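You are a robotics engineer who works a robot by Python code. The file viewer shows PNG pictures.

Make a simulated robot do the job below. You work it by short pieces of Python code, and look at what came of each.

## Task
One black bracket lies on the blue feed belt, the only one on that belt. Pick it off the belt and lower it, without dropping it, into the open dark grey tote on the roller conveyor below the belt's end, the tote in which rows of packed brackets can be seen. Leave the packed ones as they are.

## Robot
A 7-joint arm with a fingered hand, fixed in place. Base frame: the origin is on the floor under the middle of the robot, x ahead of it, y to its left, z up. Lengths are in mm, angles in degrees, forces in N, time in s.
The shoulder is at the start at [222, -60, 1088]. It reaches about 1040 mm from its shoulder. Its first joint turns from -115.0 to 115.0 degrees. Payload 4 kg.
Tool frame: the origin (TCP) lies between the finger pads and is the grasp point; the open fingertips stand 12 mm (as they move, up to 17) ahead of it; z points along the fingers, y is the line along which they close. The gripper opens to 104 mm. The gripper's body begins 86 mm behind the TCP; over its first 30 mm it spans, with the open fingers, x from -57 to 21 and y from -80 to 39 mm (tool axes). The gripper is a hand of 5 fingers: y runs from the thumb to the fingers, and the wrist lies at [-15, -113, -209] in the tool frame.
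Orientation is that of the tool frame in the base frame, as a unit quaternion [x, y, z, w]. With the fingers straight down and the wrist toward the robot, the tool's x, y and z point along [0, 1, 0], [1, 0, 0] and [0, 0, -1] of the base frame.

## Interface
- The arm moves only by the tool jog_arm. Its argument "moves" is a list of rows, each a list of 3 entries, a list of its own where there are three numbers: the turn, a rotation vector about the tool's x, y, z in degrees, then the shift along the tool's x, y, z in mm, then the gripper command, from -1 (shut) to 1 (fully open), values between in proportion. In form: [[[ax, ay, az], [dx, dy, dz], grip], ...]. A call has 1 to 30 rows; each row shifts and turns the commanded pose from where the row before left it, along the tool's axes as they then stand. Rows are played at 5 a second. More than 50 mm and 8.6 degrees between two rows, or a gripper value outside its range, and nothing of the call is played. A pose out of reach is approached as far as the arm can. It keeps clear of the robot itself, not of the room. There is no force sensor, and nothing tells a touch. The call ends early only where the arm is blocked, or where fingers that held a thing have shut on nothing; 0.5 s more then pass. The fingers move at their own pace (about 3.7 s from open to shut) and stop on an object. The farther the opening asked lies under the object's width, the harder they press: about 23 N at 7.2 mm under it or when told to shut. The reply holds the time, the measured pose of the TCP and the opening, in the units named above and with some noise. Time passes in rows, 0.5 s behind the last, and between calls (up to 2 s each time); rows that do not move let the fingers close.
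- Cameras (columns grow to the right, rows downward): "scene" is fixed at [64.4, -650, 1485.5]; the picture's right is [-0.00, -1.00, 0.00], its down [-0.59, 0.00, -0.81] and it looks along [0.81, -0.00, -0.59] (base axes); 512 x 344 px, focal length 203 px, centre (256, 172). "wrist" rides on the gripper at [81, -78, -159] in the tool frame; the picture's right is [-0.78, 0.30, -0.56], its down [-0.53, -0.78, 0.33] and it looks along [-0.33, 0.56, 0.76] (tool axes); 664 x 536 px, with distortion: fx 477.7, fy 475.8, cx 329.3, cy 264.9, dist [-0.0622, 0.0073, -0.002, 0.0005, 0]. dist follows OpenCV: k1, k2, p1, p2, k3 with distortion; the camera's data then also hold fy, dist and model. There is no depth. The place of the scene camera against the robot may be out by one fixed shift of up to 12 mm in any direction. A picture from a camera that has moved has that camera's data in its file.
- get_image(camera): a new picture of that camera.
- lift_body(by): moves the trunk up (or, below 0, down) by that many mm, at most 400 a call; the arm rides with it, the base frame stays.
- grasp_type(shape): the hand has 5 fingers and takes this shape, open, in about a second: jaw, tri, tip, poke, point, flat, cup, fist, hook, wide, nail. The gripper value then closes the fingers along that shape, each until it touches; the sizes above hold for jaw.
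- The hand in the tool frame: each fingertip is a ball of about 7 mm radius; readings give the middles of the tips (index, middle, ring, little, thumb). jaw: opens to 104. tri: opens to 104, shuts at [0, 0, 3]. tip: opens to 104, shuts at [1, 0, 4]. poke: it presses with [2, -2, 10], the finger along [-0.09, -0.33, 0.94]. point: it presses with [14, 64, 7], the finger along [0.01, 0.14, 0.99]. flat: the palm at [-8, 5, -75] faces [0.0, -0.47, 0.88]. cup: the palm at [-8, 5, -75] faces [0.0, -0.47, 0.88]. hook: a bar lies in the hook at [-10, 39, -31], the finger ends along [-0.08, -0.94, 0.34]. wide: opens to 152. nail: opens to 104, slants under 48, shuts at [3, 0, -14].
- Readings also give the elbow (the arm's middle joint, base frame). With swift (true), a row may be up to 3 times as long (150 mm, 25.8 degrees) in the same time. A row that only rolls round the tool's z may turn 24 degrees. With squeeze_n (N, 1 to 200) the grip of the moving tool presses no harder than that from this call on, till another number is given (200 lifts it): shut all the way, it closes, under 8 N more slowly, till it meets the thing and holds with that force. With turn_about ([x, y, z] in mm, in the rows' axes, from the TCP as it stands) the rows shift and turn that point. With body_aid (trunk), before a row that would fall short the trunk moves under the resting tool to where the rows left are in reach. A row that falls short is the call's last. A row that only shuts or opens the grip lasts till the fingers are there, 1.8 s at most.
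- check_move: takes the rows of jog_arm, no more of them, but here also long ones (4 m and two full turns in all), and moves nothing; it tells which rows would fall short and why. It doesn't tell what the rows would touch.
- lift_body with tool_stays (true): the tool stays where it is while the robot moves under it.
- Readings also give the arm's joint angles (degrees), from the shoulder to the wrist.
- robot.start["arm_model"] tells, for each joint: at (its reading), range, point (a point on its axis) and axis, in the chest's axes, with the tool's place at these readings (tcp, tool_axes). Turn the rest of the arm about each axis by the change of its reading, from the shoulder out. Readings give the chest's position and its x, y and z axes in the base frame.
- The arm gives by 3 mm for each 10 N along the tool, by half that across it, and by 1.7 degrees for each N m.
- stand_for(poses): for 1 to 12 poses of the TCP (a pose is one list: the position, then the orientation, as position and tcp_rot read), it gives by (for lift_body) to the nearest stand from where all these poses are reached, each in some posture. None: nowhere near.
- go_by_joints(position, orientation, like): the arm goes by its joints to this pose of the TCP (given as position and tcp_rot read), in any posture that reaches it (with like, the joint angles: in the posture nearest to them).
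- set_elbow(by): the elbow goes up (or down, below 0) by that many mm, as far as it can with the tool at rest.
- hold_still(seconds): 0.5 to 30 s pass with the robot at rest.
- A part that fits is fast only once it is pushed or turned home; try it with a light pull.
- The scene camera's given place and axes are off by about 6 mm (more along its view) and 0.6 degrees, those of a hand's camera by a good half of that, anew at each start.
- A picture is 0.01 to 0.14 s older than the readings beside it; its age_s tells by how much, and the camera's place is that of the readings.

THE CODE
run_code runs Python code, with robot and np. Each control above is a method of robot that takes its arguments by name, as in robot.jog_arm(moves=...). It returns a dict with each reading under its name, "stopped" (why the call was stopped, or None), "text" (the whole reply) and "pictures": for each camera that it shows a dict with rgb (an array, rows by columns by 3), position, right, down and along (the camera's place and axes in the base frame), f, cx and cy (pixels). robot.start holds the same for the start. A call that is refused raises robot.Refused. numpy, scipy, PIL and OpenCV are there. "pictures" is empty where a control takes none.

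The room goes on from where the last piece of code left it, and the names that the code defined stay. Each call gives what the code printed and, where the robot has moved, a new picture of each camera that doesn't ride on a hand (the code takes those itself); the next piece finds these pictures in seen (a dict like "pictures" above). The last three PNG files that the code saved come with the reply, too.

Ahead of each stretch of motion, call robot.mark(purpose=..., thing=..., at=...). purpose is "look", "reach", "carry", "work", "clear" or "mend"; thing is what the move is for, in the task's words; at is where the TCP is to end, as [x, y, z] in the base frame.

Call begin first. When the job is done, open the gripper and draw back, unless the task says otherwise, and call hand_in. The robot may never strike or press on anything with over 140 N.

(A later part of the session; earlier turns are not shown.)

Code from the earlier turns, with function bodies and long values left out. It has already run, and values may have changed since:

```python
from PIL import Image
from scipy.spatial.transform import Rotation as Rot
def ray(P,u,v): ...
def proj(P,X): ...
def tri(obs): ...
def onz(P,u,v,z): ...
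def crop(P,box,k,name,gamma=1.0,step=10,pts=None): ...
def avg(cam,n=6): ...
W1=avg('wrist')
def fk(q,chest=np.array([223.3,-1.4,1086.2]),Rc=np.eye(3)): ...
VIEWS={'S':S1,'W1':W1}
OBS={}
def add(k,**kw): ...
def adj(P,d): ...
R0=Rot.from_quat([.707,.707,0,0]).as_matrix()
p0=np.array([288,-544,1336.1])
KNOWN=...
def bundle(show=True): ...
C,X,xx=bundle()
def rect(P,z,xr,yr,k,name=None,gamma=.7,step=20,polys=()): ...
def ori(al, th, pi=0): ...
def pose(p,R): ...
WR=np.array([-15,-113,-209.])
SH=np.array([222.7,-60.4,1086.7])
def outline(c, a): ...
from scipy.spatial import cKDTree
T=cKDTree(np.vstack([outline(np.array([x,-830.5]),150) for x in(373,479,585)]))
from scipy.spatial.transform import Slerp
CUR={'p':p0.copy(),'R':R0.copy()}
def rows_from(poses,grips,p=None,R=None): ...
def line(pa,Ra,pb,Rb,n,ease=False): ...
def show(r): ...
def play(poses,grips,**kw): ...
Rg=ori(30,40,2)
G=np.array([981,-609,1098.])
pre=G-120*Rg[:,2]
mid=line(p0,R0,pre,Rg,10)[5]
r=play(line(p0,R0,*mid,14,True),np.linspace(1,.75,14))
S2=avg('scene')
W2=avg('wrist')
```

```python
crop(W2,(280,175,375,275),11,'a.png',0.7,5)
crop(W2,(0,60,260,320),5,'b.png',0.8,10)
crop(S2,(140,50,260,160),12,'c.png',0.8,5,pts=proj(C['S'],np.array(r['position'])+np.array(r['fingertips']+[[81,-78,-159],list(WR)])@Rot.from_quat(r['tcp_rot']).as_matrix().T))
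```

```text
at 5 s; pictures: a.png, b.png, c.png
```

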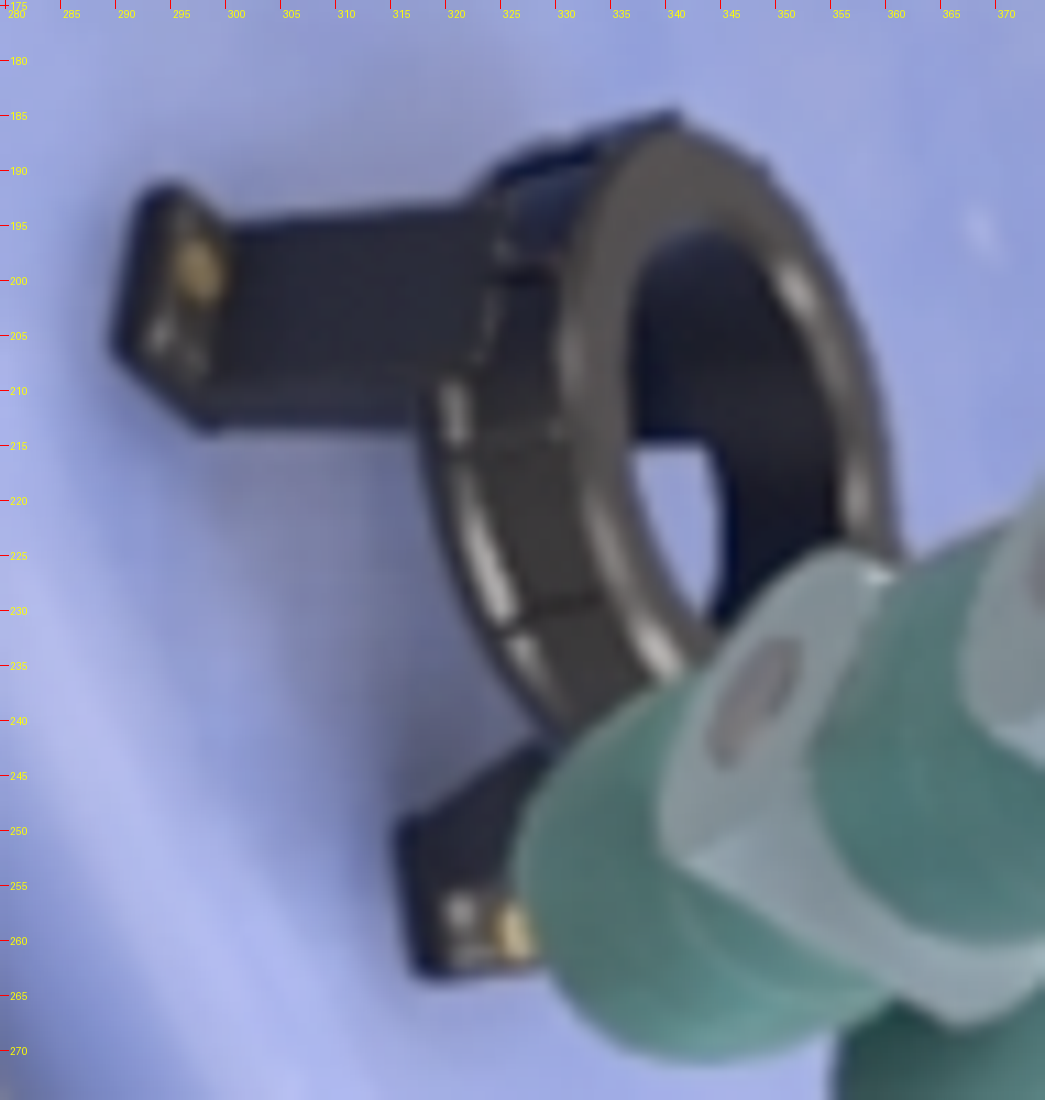

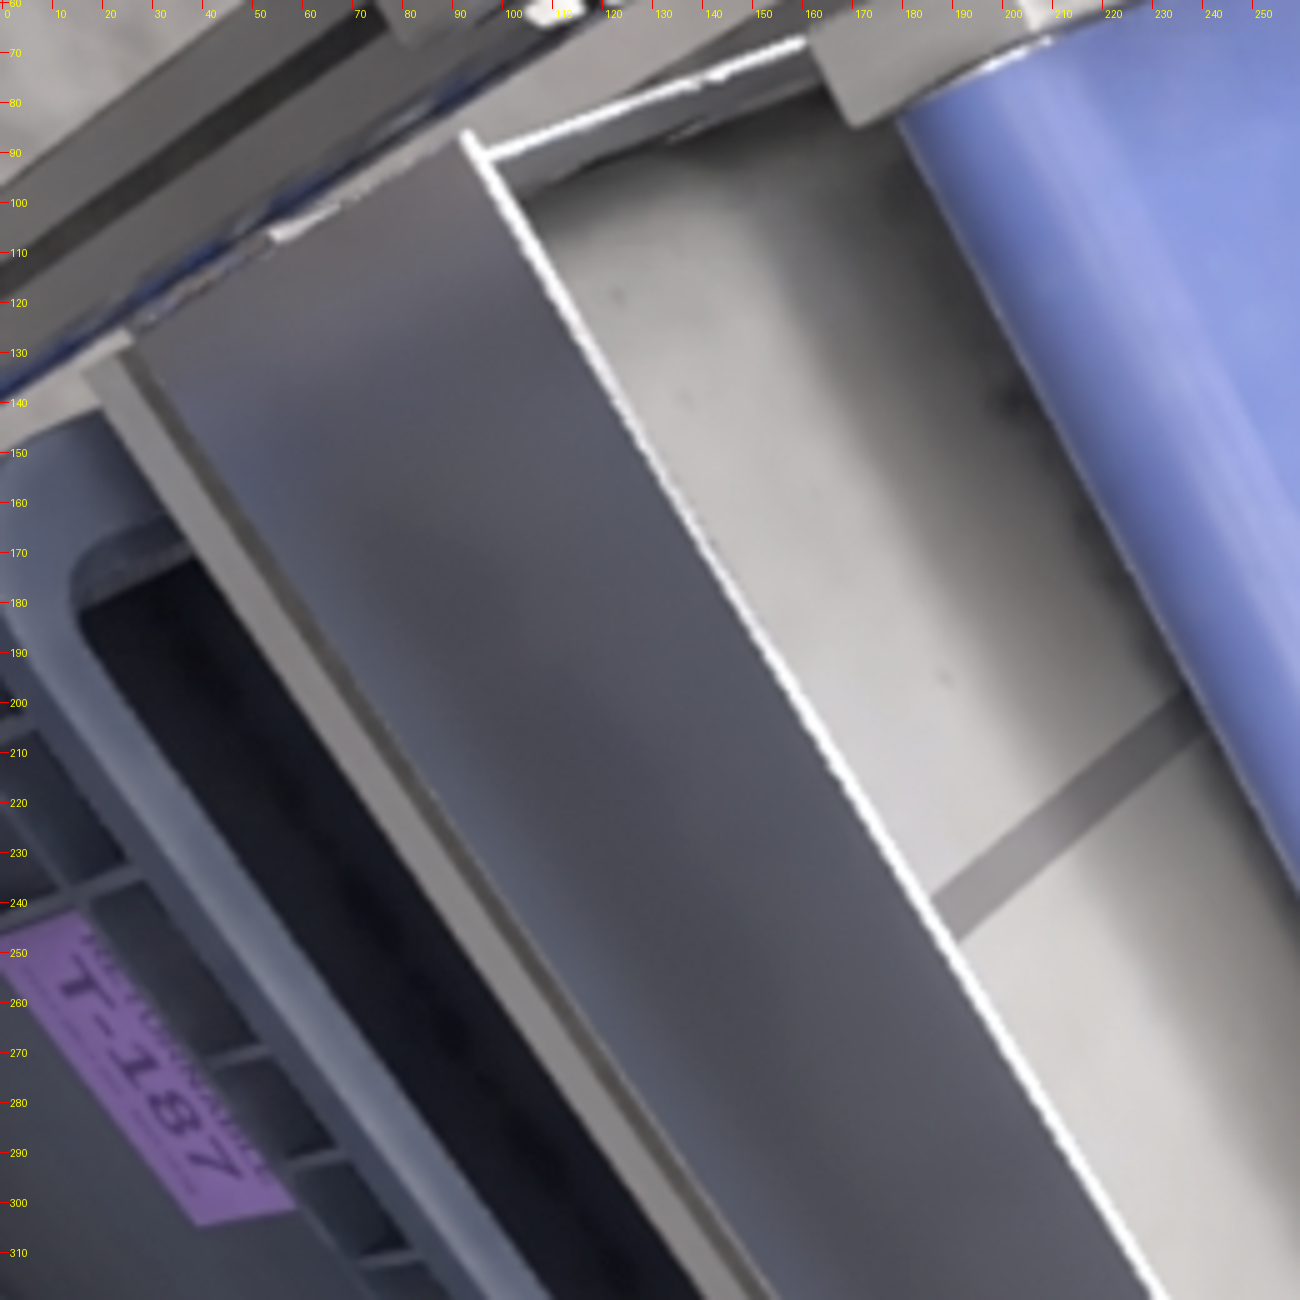

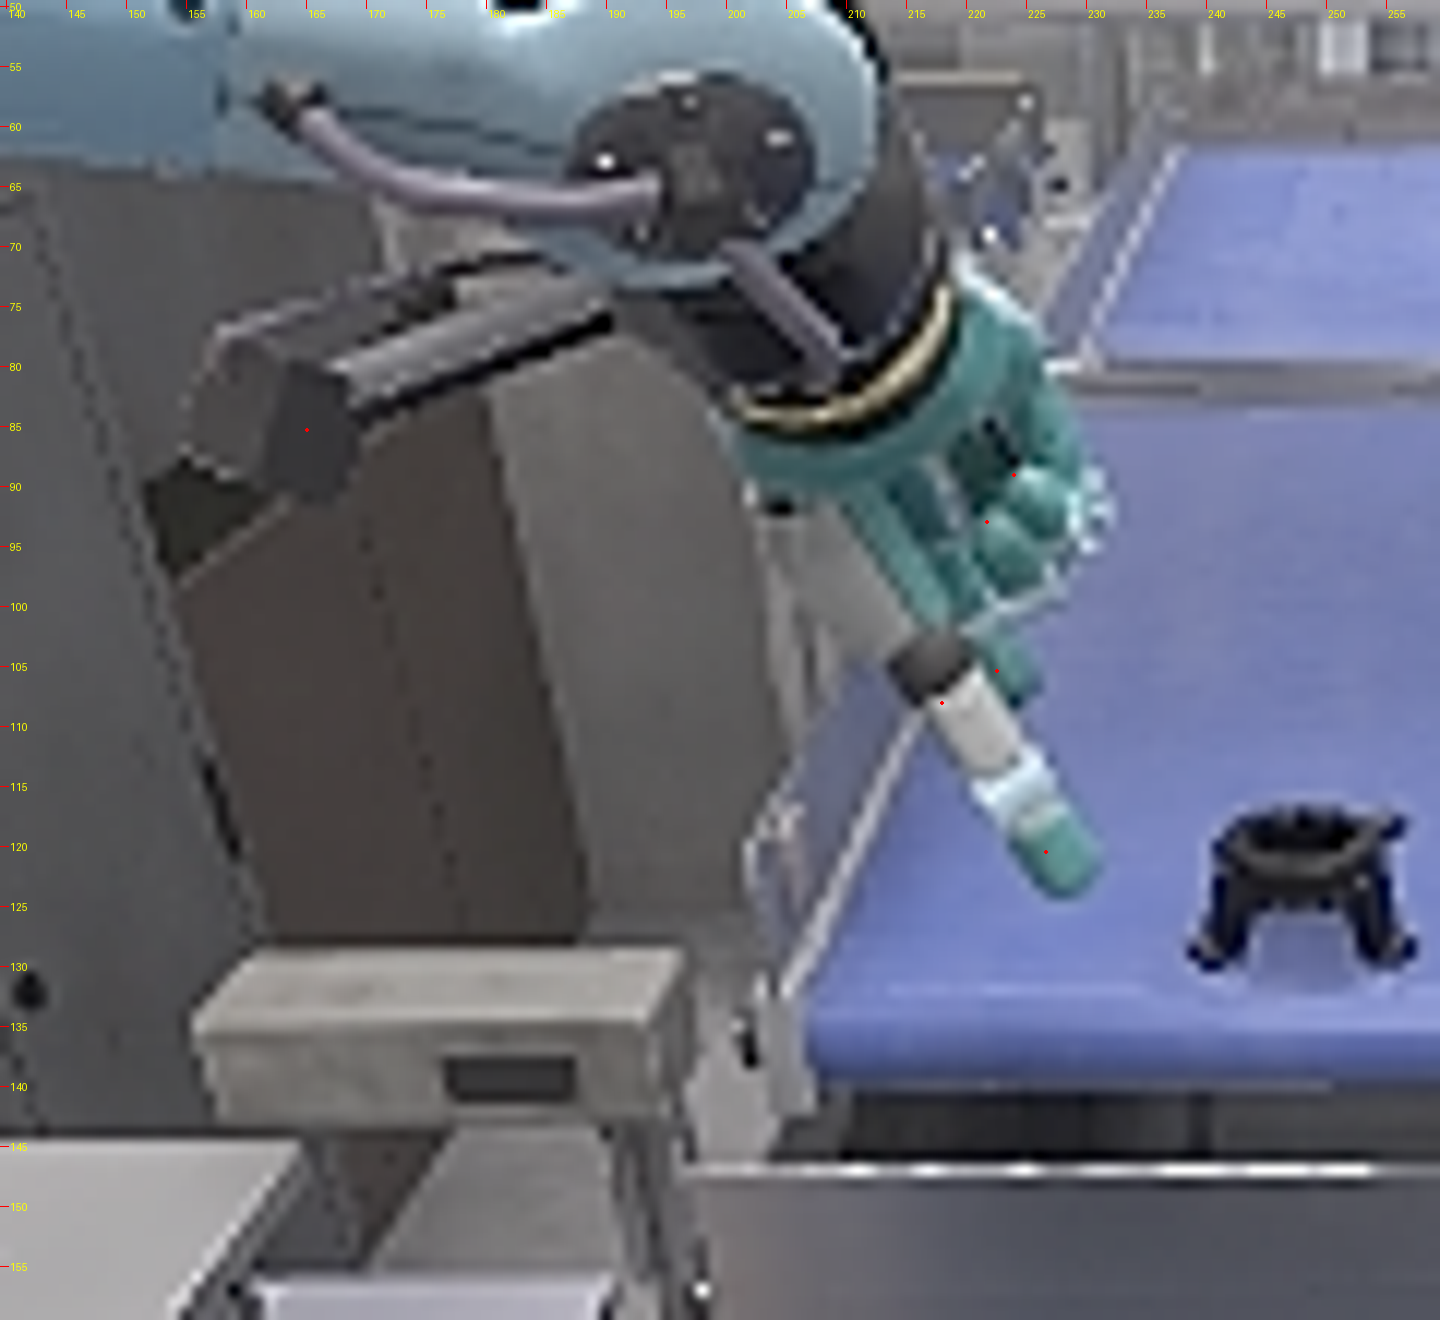

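```python
VIEWS['W2']=W2
add('footL',W2=(297.5,199));add('footR',W2=(326.3,259.2));add('shieldTL',W2=(92.5,85.5));add('labTL',W2=(15.7,241.5));add('labTR',W2=(59,301));add('lamp',W2=(450.3,506.3))
add('labBR',W1=(255.5,171.3),W2=(39.3,304.7));add('speck',W1=(421,19.8),W2=(368.6,195.2));add('rib',W1=(393.8,11.8),W2=(340.8,184.7));add('shieldBL',W1=(211,67),W2=(16.3,133.7))
add('box',S=(193,134.8),W2=(153,24));add('green',W1=(599.3,204.5),W2=(474.3,476.5))
Rr=Rot.from_quat(r['tcp_rot']).as_matrix()
KNOWN.append(('S',np.array(r['position'])+Rr@np.array([0.4,-53.1,2.8]),(227.8,121),0.7))
C,X,xx=bundle()
def circ(c,r,n=48): t=np.linspace(0,2*np.pi,n,endpoint=False);return np.array(c)+np.stack([r*np.cos(t),r*np.sin(t),0*t],1)
m=(X['footL']+X['footR'])/2;d=X['footL']-X['footR'];L=np.linalg.norm(d);n=np.array([d[1],-d[0],0])/L
cB=m+n*L/2/np.sqrt(3);print(cB,L,np.degrees(np.arctan2(n[1],n[0])))
top=cB+[0,0,32]
pts=np.vstack([circ(top,31),circ(top,21.5),circ(top-[0,0,14],31,24)])
crop(W2,(280,175,375,275),11,'a.png',0.7,5,proj(C['W2'],pts));crop(W1,(355,0,440,80),12,'b.png',0.7,5,proj(C['W1'],pts))
```

```text
cost 29.065125465517667 [-6.23, 8.33, 7.89, -0.26, 0.01, -0.17, 0.63, -2.45, -6.96, 0.3, -0.1, -0.05]
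footL [ 969.7 -566.2 1068. ] [4.8 2.2 3.1] [0.5, 0.5, 0.1]
footR [ 968.6 -644.2 1069. ] [4.7 2.5 3. ] [0.1, 0.6, 0.4]
ring [1005.3 -607.3 1097.7] [10.1  2.6  5.2] [0.1, 0.1]
clip [1028.4 -642.6 1096.5] [10.4  2.9  5.3] [0.2, 0.2]
r1_1 [ 604.4 -482.   735.3] [4.3 2.8 5.9] [0.4, 0.4]
r1_3 [ 605.6 -661.1  735.4] [4.4 3.1 5.9] [0.4, 0.4]
r1_5 [ 606.3 -840.   735.2] [4.6 4.  5.9] [0.3, 0.3]
r2_1 [ 493.8 -481.9  735.2] [3.7 2.8 5.8] [0.2, 0.2]
r2_3 [ 494.2 -661.4  735.5] [3.8 3.1 5.8] [0.3, 0.3]
r2_5 [ 494.5 -840.3  735.5] [4.  4.  5.9] [0.1, 0.2]
f1_1 [ 560.6 -503.2  713. ] [4.  2.8 5.8] [0.5, 0.4]
f1_2 [ 561.  -592.3  713.2] [4.1 2.9 5.8] [0.2, 0.1]
f1_3 [ 561.5 -681.5  713.2] [4.2 3.2 5.8] [0.1, 0.1]
f1_4 [ 560.4 -768.1  713.4] [4.2 3.6 5.8] [0.2, 0.2]
f2_1 [ 450.9 -502.8  713.3] [3.5 2.9 5.8] [0.3, 0.3]
f2_2 [ 452.1 -593.5  713.2] [3.5 2.9 5.8] [0.0, 0.0]
f2_3 [ 451.3 -680.7  713.3] [3.6 3.2 5.8] [0.2, 0.2]
f2_4 [ 451.7 -769.3  713.4] [3.7 3.6 5.8] [0.1, 0.2]
f2_5 [ 452.3 -859.3  713.4] [3.8 4.2 5.9] [0.2, 0.3]
g2_3 [ 490.1 -615.   713.1] [3.7 3.  5.8] [0.2, 0.2]
g2_4 [ 490.2 -703.5  713.2] [3.8 3.3 5.8] [0.1, 0.1]
floorFR [ 659.9 -965.6  705. ] [6.1 5.8 8. ] [0.8, 0.9]
floorFL [ 659.3 -427.1  705.8] [5.7 2.9 8. ] [0.5, 0.3]
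lamp [  936.9 -1058.1  1103.5] [4.5 3.8 3.3] [0.5, 0.2, 0.2]
shieldTL [ 814.7 -391.8 1053.4] [3.8 1.9 3.4] [0.6, 0.3, 0.1]
labTL [ 789.9 -475.3  866.8] [3.5 2.2 3.7] [0.5, 0.5, 0.2]
labTR [ 789.3 -547.7  866.6] [3.6 2.4 3.6] [0.4, 0.7, 0.2]
standC [ 617.4 -226.8 1027.5] [5.3 3.4 5.4] [0.0, 0.0]
standF [ 627.  -212.2  861.9] [5.9 3.9 7.7] [0.5, 0.4]
profC [ 289.3 -785.4 1078.1] [2.7 2.5 3.6] [0.1, 0.1]
rimFL [ 669.7 -419.2  915.8] [5.7 2.3 6.2] [1.0, 0.8]
labBR [ 795.4 -550.4  811.3] [3.9 2.6 4.7] [0.0, 0.0]
speck [1140.6 -642.6 1063.4] [11.   3.9  5.4] [0.2, 0.1]
rib [1002.9 -573.8 1106.1] [8.2 2.9 4.5] [0.2, 0.2]
shieldBL [ 817.  -391.4  930.3] [3.8 2.1 4.3] [0.2, 0.1]
box [ 884.  -366.  1072.9] [6.5 2.1 5.1] [0.4, 0.2]
green [ 1107.4 -1226.7  1067.2] [7.2 6.9 4.6] [0.0, 0.0]
[ 991.7 -605.5 1068.5] 78.06196210155628 -0.7763410034990967
at 5 s; pictures: a.png, b.png
```

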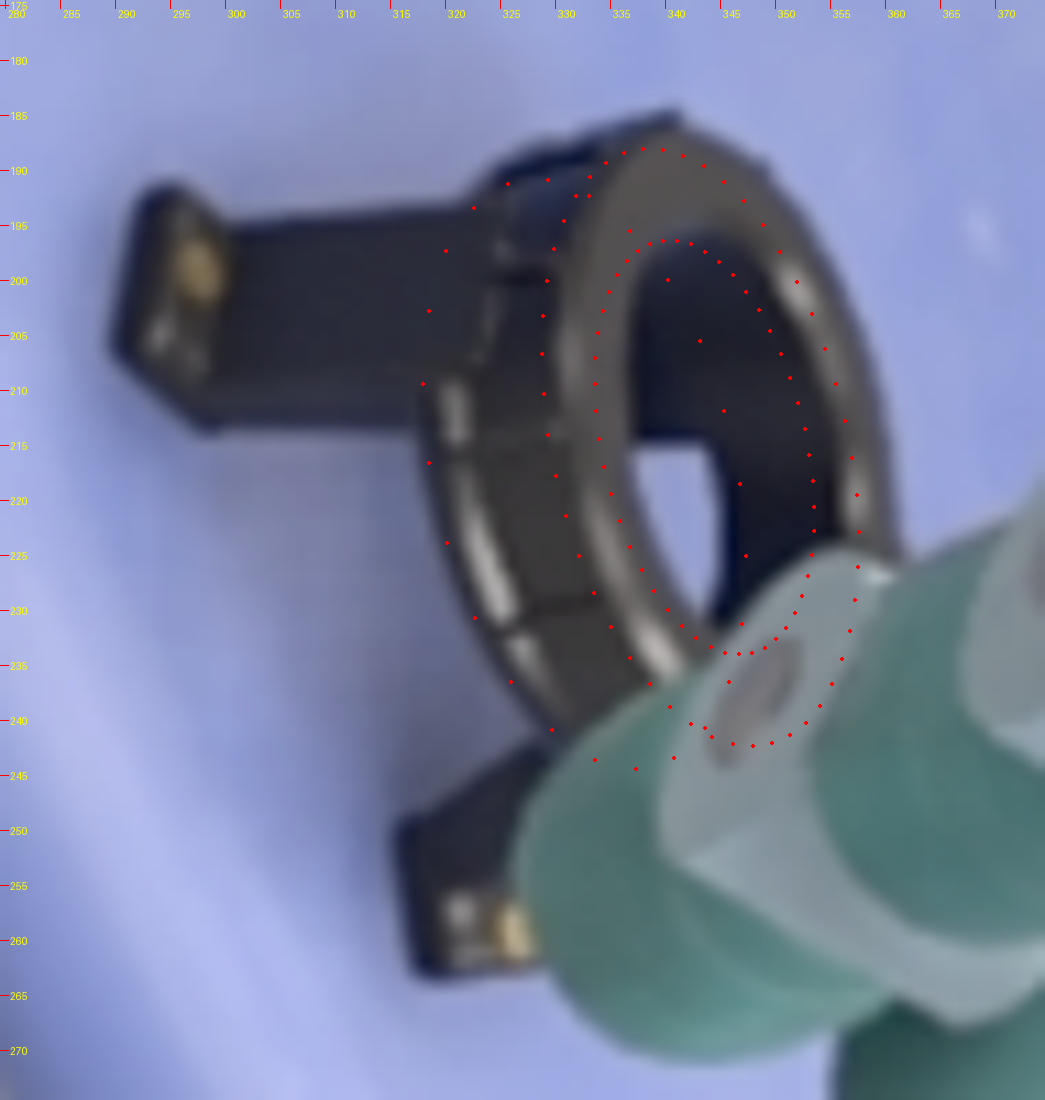

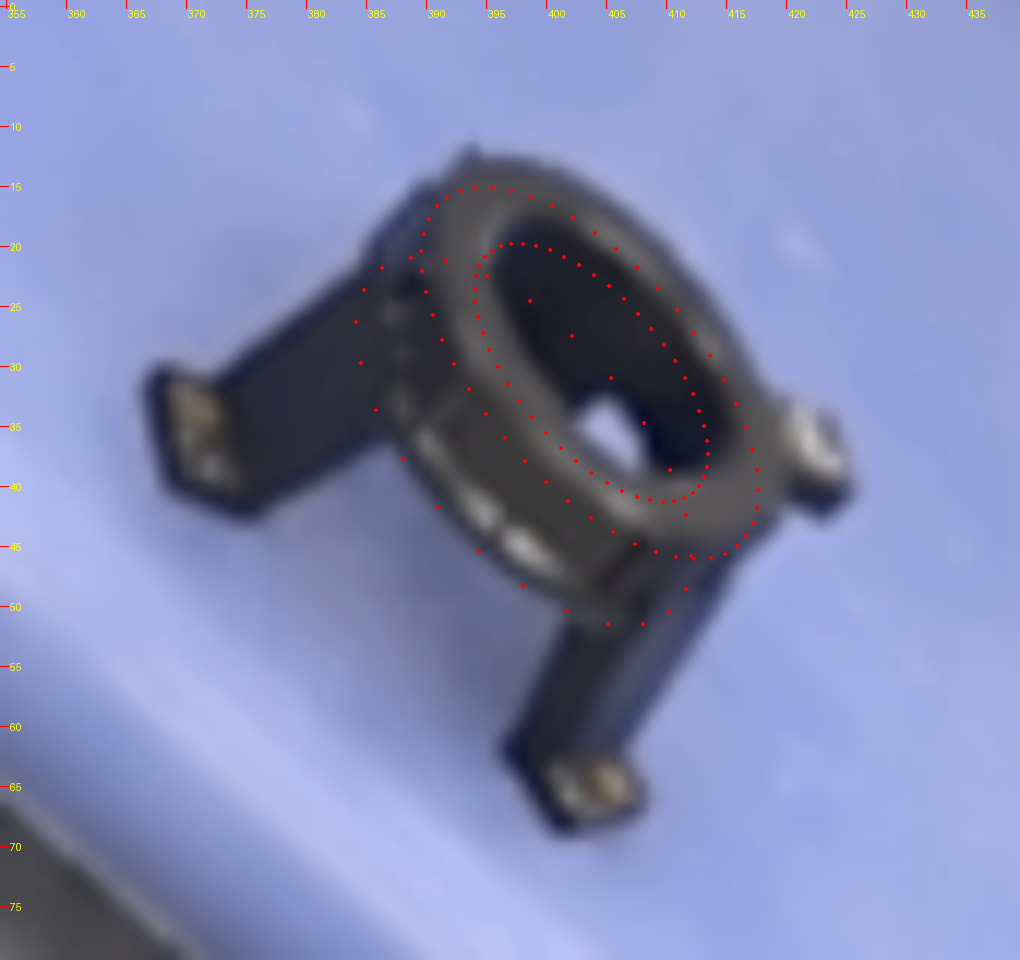

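```python
Rg=ori(28,40,3);G=np.array([993,-605.3,1094.5])-3.5*Rg[:,2];pre=G-70*Rg[:,2]
print(G,pre,np.linalg.norm(G+Rg@WR-SH-[0,0,80]))
robot.mark(purpose='reach',thing='black bracket on the blue feed belt',at=G.tolist())
r=robot.lift_body(by=80,tool_stays=True);show(r);print(r['chest axes'])
CUR['p'],CUR['R']=np.array(r['position']),Rot.from_quat(r['tcp_rot']).as_matrix()
path=line(CUR['p'],CUR['R'],pre,Rg,12,True)
c=robot.check_move(moves=rows_from(path+line(pre,Rg,G,Rg,3),.75));print(c['text'])
if 'every row' in c['text']:
    r=play(path,.75)
    S3=avg('scene');W3=avg('wrist');crop(W3,(0,0,664,536),2,'w.png',.8,20)
```

```text
[ 991.8 -603.4 1097.2] [ 968.2 -565.  1150.7] 784.4415352624515
{'stopped': None, 'time': 6.9, 'position': [679.5, -542.8, 1248.4], 'tcp_rot': [0.581, 0.787, -0.095, 0.185], 'width': 90.8, 'shape': 'tri', 'fingertips': [[8.9, 53.7, 4.2], [-8.5, 53.4, 3.9], [-24.9, -7.6, -55.6], [-35.7, -7.8, -62.1], [0.4, -53.1, 2.8]], 'joint angles': [56.4, 22.2, 3.1, 90.1, 47.7, 42.3, -108.2], 'elbow': [317.4, -220.8, 1545.1], 'trunk travel left (down, up)': [-703.0, 207.0], 'chest position': [207.7, -0.5, 1167.6]}
[[1.0, 0.0, -0.0008], [0.0, 1.0, 0.0009], [0.0008, -0.0009, 1.0]]
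every row is in reach
fingertips at the last pose, as now bent (base frame): [[1037.0, -575.0, 1093.0], [1043.0, -588.0, 1104.0], [974.0, -595.0, 1156.0], [976.0, -598.0, 1169.0], [946.0, -631.0, 1094.0]]
{'stopped': None, 'time': 9.7, 'position': [967.0, -566.0, 1151.2], 'tcp_rot': [0.492, 0.8, -0.155, 0.306], 'width': 90.8, 'shape': 'tri', 'fingertips': [[8.9, 53.7, 4.2], [-8.5, 53.4, 3.9], [-24.9, -7.6, -55.6], [-35.7, -7.8, -62.1], [0.4, -53.1, 2.8]], 'joint angles': [39.0, 55.7, 4.0, 49.1, 39.1, 30.3, -105.3], 'elbow': [499.8, -289.5, 1373.6], "joints allow a turn about the tool's z of": [140.0, -20.0], 'trunk travel left (down, up)': [-703.0, 207.0], 'chest position': [208.1, -0.6, 1167.5]}
err [-1.2 -1.   0.5] [-0.  -0.1 -0.1]
at 10 s; pictures: scene, w.png
```

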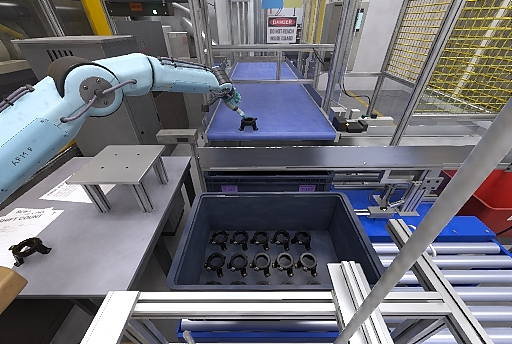

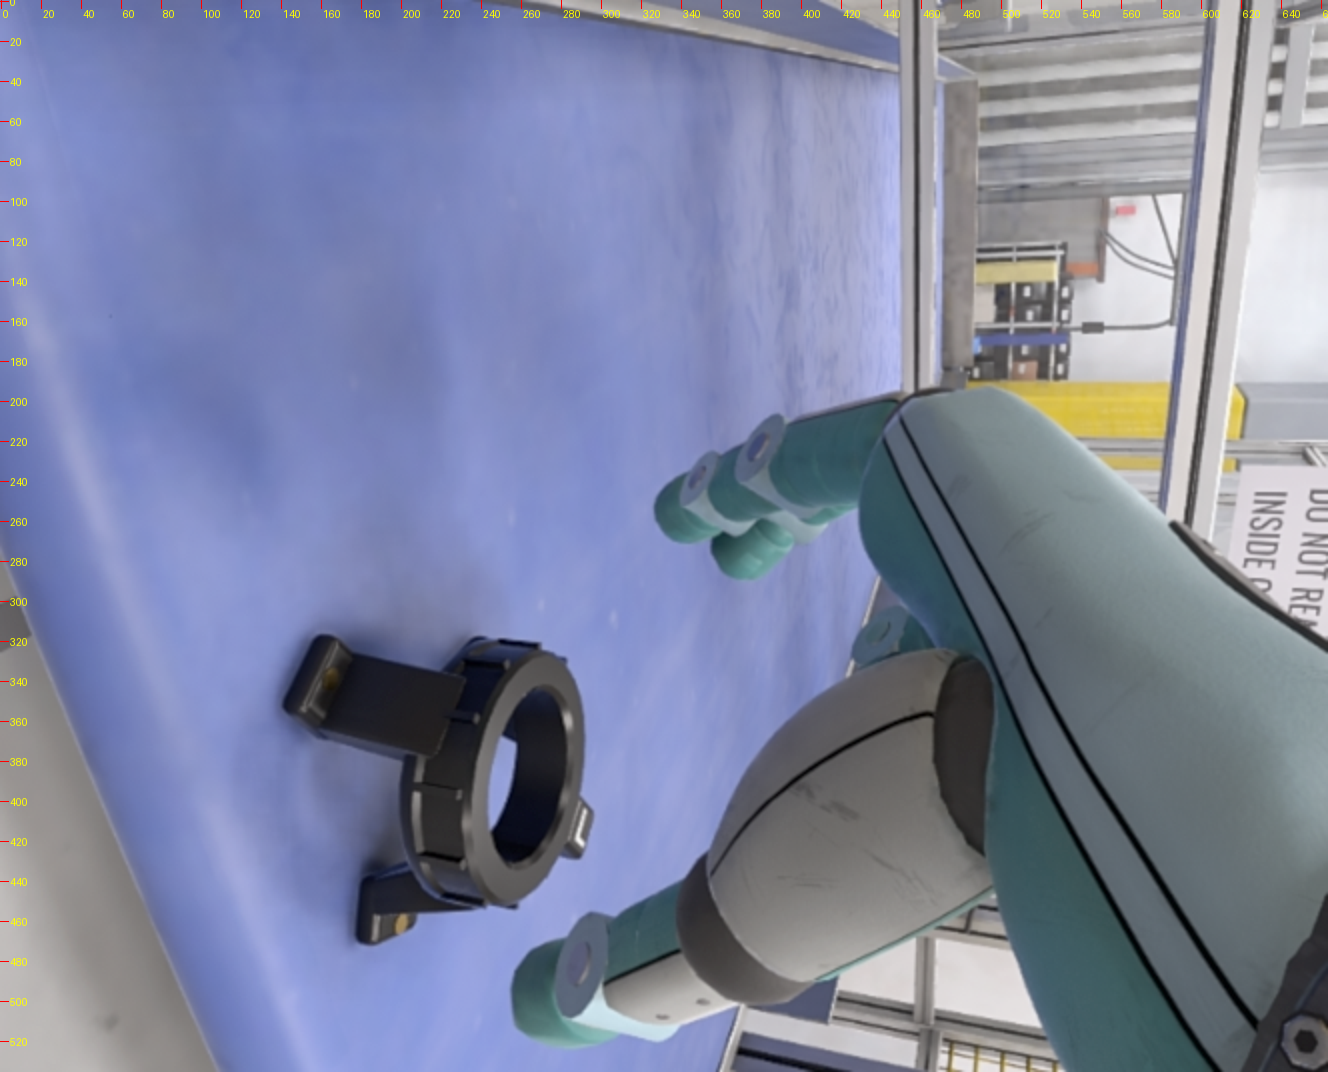

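```python
VIEWS['W3']=W3;r3=r
add('footL',W3=(165.2,339.3));add('footR',W3=(200.5,461.3));add('speck',W3=(306.3,307.7))
OBS.pop('rib',None)
C,X,xx=bundle(False);print(xx[:12].round(2).tolist())
for k in('footL','footR','speck','f2_5','floorFR'):print(k,X[k],[round(float(np.linalg.norm(proj(C[v],X[k])[0]-uv)),1) for v,uv in OBS[k].items()])
m=(X['footL']+X['footR'])/2;d=X['footL']-X['footR'];L=np.linalg.norm(d);n=np.array([d[1],-d[0],0])/L
cB=m+n*L/2/np.sqrt(3);print(cB,L,np.degrees(np.arctan2(n[1],n[0])))
top=cB+[0,0,35]
pts=np.vstack([circ(top,32),circ(top,22),circ(top-[0,0,16],32,24)])
crop(W3,(130,305,310,480),7,'a.png',0.6,10,proj(C['W3'],pts))
Rr=Rot.from_quat(r['tcp_rot']).as_matrix();tips=np.array(r['position'])+np.array(r['fingertips'])@Rr.T
def ball(P,c,rad=7):
    t=np.linspace(0,2*np.pi,24);d=c-P['position'];d/=np.linalg.norm(d);u=np.cross(d,[0,0,1]);u/=np.linalg.norm(u);v=np.cross(d,u)
    return c+rad*(np.outer(np.cos(t),u)+np.outer(np.sin(t),v))
crop(W3,(230,200,430,536),4,'b.png',0.8,10,proj(C['W3'],np.vstack([ball(C['W3'],tips[i]) for i in(0,1,4)])))
crop(W3,(230,200,430,536),4,'c.png',0.8,10,proj(W3,np.vstack([ball(W3,tips[i]) for i in(0,1,4)])))
```

```text
[-6.27, 8.66, 7.78, -0.19, 0.01, -0.18, 0.2, -2.55, -7.16, 0.32, -0.02, -0.05]
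footL [ 968.9 -566.  1069.1] [0.6, 0.4, 0.1, 0.0]
footR [ 968.9 -644.3 1070. ] [0.1, 0.7, 0.3, 0.2]
speck [1147.8 -644.6 1060.7] [0.4, 0.3, 0.1]
f2_5 [ 452.7 -859.3  714.1] [0.3, 0.3]
floorFR [ 660.  -965.6  706.2] [0.8, 0.9]
[ 991.5 -605.2 1069.5] 78.3526465977031 -0.04037742090980935
at 10 s; pictures: a.png, b.png, c.png
```

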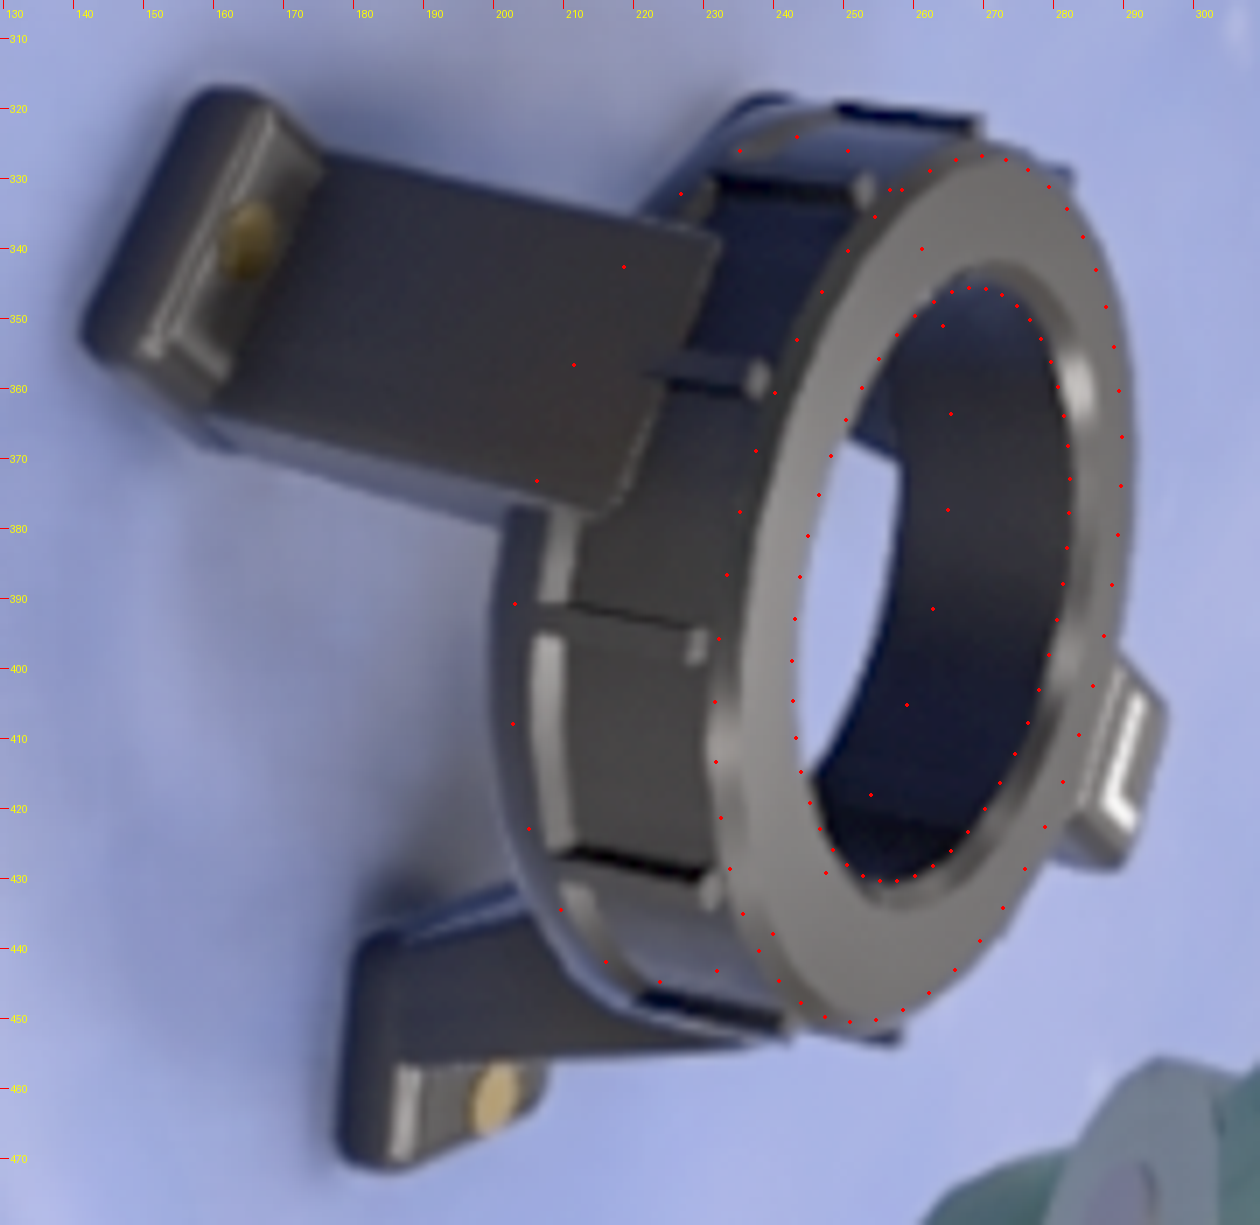

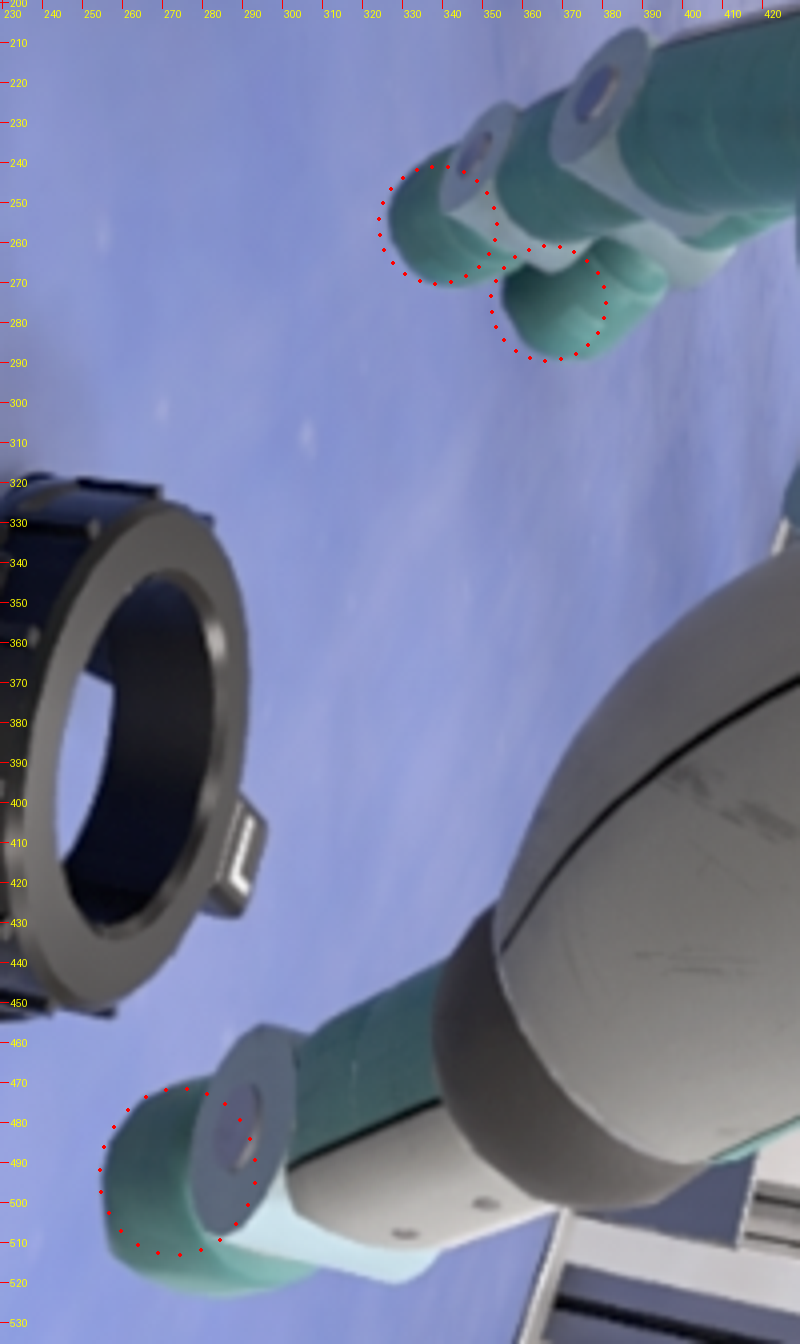

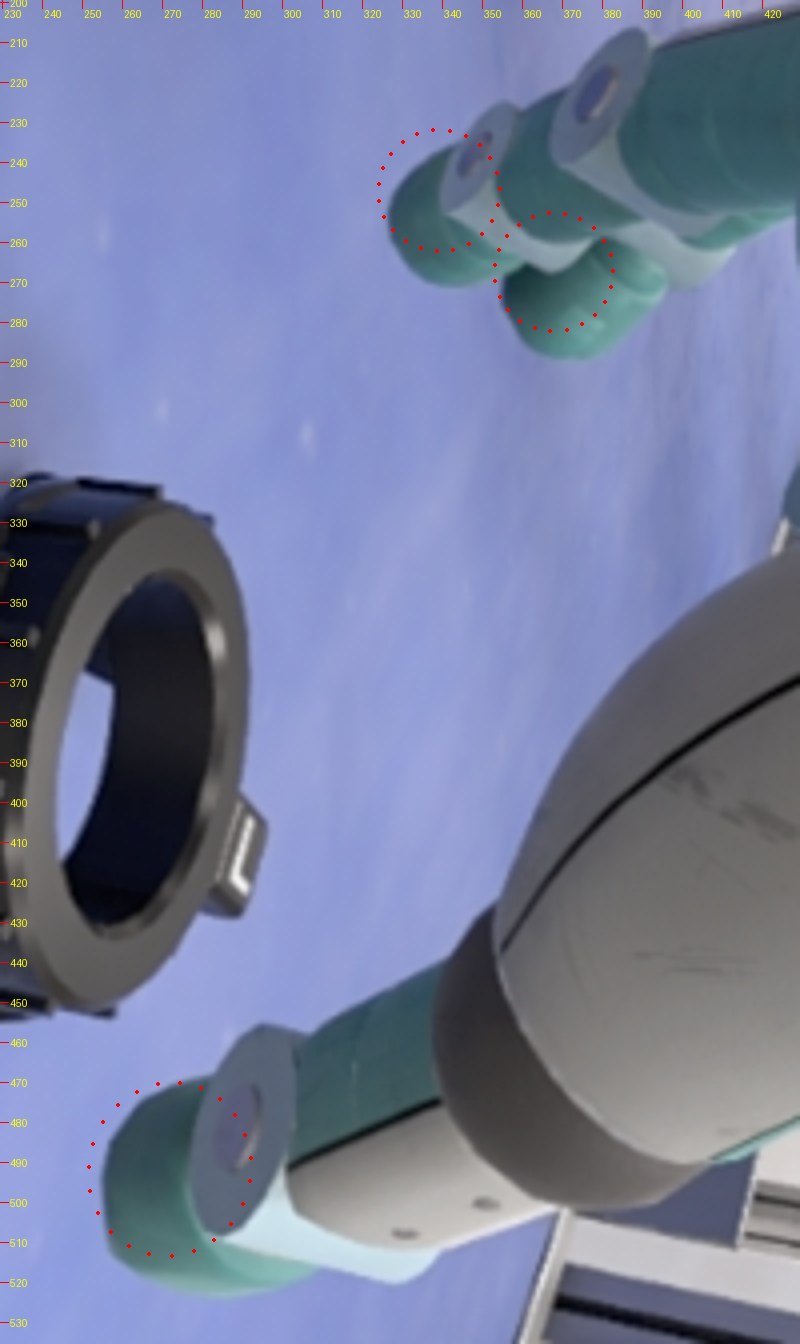

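```python
B0=np.array([992,-605.1,1105.])
G=np.array([992.3,-605,1094.7])-3.5*Rg[:,2]
robot.mark(purpose='reach',thing='black bracket on the blue feed belt',at=G.tolist())
path=[(pre+(G-pre)*s,Rg) for s in(.2,.45,.7,.87,.96,1,1)]+[(G,Rg)]*3
r=play(path,[.75]*7+[-1]*3,squeeze_n=16);r4=r
S4=avg('scene');W4=avg('wrist');C4=adj(W4,xx[6:12])
pts=np.vstack([circ(B0,32),circ(B0,22)])
crop(W4,(170,220,430,520),4,'w.png',.7,10,proj(C4,pts));crop(S4,(205,85,275,145),14,'s.png',.7,5)
```

```text
{'stopped': None, 'time': 15.4, 'position': [990.4, -603.5, 1099.2], 'tcp_rot': [0.491, 0.801, -0.155, 0.306], 'width': 0.1, 'shape': 'tri', 'fingertips': [[9.2, 3.0, 4.3], [-9.3, 2.2, 2.6], [-24.6, -7.9, -60.2], [-36.5, -7.7, -65.6], [0.1, -6.4, 2.8]], 'joint angles': [39.1, 69.2, 1.9, 29.5, 37.0, 36.3, -101.4], 'elbow': [525.2, -318.1, 1279.0], "joints allow a turn about the tool's z of": [120.0, 0.0], 'trunk travel left (down, up)': [-703.0, 207.0], 'chest position': [208.1, -0.7, 1167.5]}
err [-0.7 -0.4  1.8] [-0.  -0.   0.1]
at 15 s; pictures: scene, w.png, s.png
```

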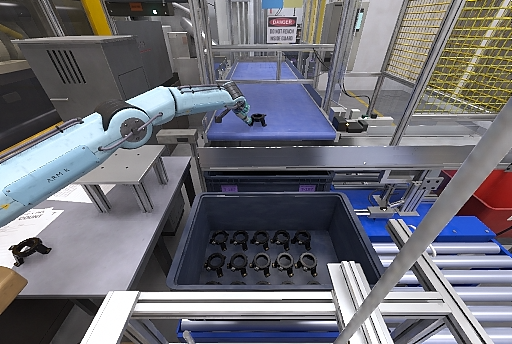

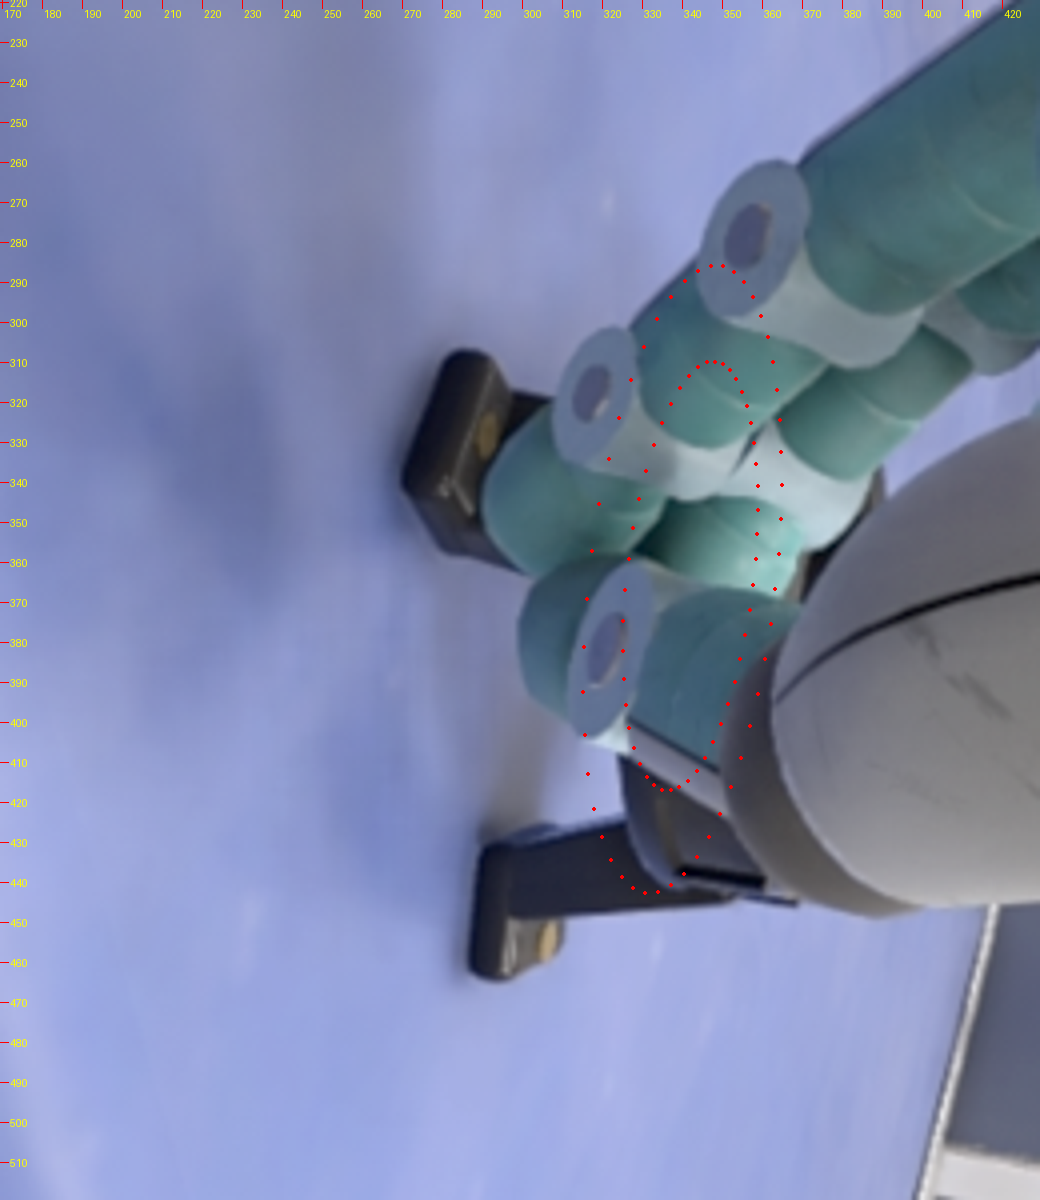

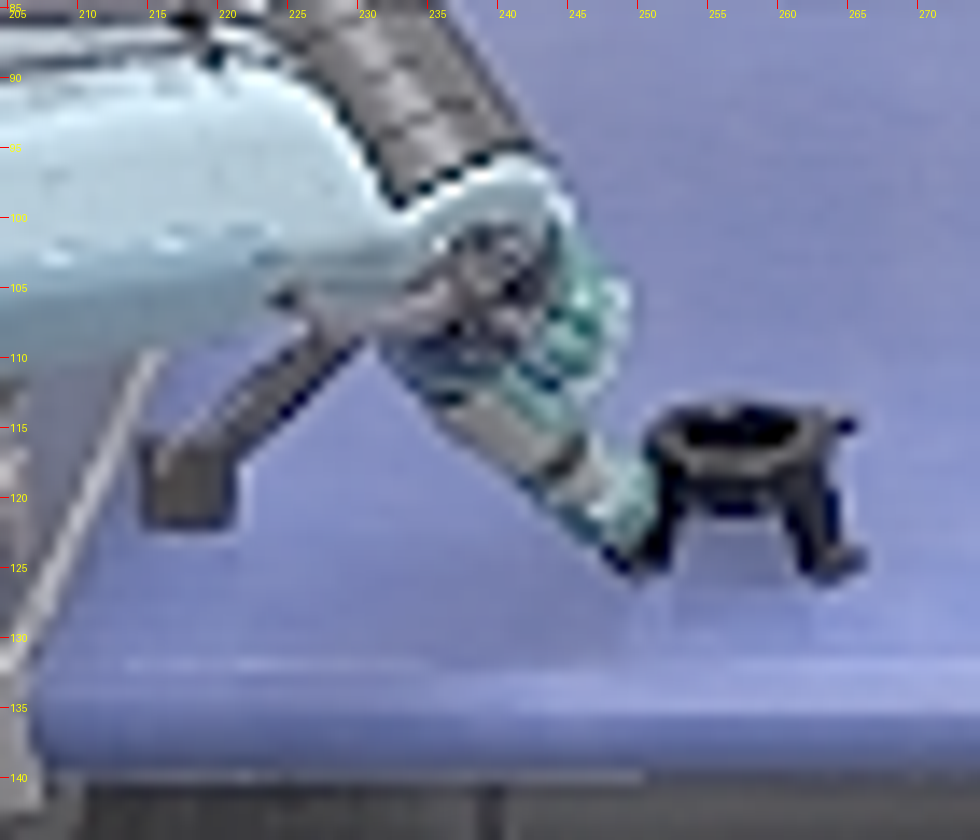

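```python
fl=onz(C4,291.3,328,1069.5);fr=onz(C4,306.3,453.5,1069.5);print(fl,fr,np.linalg.norm(fl-fr))
print(tri([(C4,306.3,453.5),(C['S'],264.3,124.2)]),onz(C['S'],264.3,124.2,1070),onz(C['S'],256.7,115.7,1105),onz(C['S'],248,119.3,1105))
def centre(fl,fr):
    m=(fl+fr)/2;d=fl-fr;L=np.linalg.norm(d);n=np.array([d[1],-d[0],0])/L
    return m+n*22.6,np.degrees(np.arctan2(n[1],n[0]))
print(centre(fl,fr))
Rr=Rot.from_quat(r['tcp_rot']).as_matrix();print(np.array(r['position'])+np.array(r['fingertips'])@Rr.T)
print(r['text'])
rect(C['W2'],1062,(860,1120),(-760,-380),3,'a.png')
crop(W4,(0,0,664,536),2,'w.png',.8,20)
```

```text
[1018.1 -607.4 1069.5] [1014.4 -685.2 1069.5] 77.93009296293539
(array([1015.8, -686.8, 1068.7]), [0.0, 0.0]) [1012.6 -686.7 1070. ] [1034.1 -649.1 1105. ] [ 987.7 -607.7 1105. ]
(array([1038.8, -647.4, 1069.5]), np.float64(-2.7445082859494967))
[[ 991.5 -598.1 1090.2]
 [ 996.3 -610.3 1103.3]
 [ 971.2 -591.2 1160.6]
 [ 973.5 -596.4 1172.4]
 [ 985.7 -608.  1096.7]]
time: 15.4
position: [990.4, -603.5, 1099.2]
tcp_rot: [0.491, 0.801, -0.155, 0.306]
width: 0.1
shape: tri
fingertips: [[9.2, 3.0, 4.3], [-9.3, 2.2, 2.6], [-24.6, -7.9, -60.2], [-36.5, -7.7, -65.6], [0.1, -6.4, 2.8]]
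joint angles: [39.1, 69.2, 1.9, 29.5, 37.0, 36.3, -101.4]
elbow: [525.2, -318.1, 1279.0]
joints allow a turn about the tool's z of: [120.0, 0.0]
trunk travel left (down, up): [-703.0, 207.0]
chest position: [208.1, -0.7, 1167.5]
chest axes: [[1.0, 0.0, -0.0011], [0.0, 1.0, 0.0011], [0.0011, -0.0011, 1.0]]
at 15 s; pictures: a.png, w.png
```

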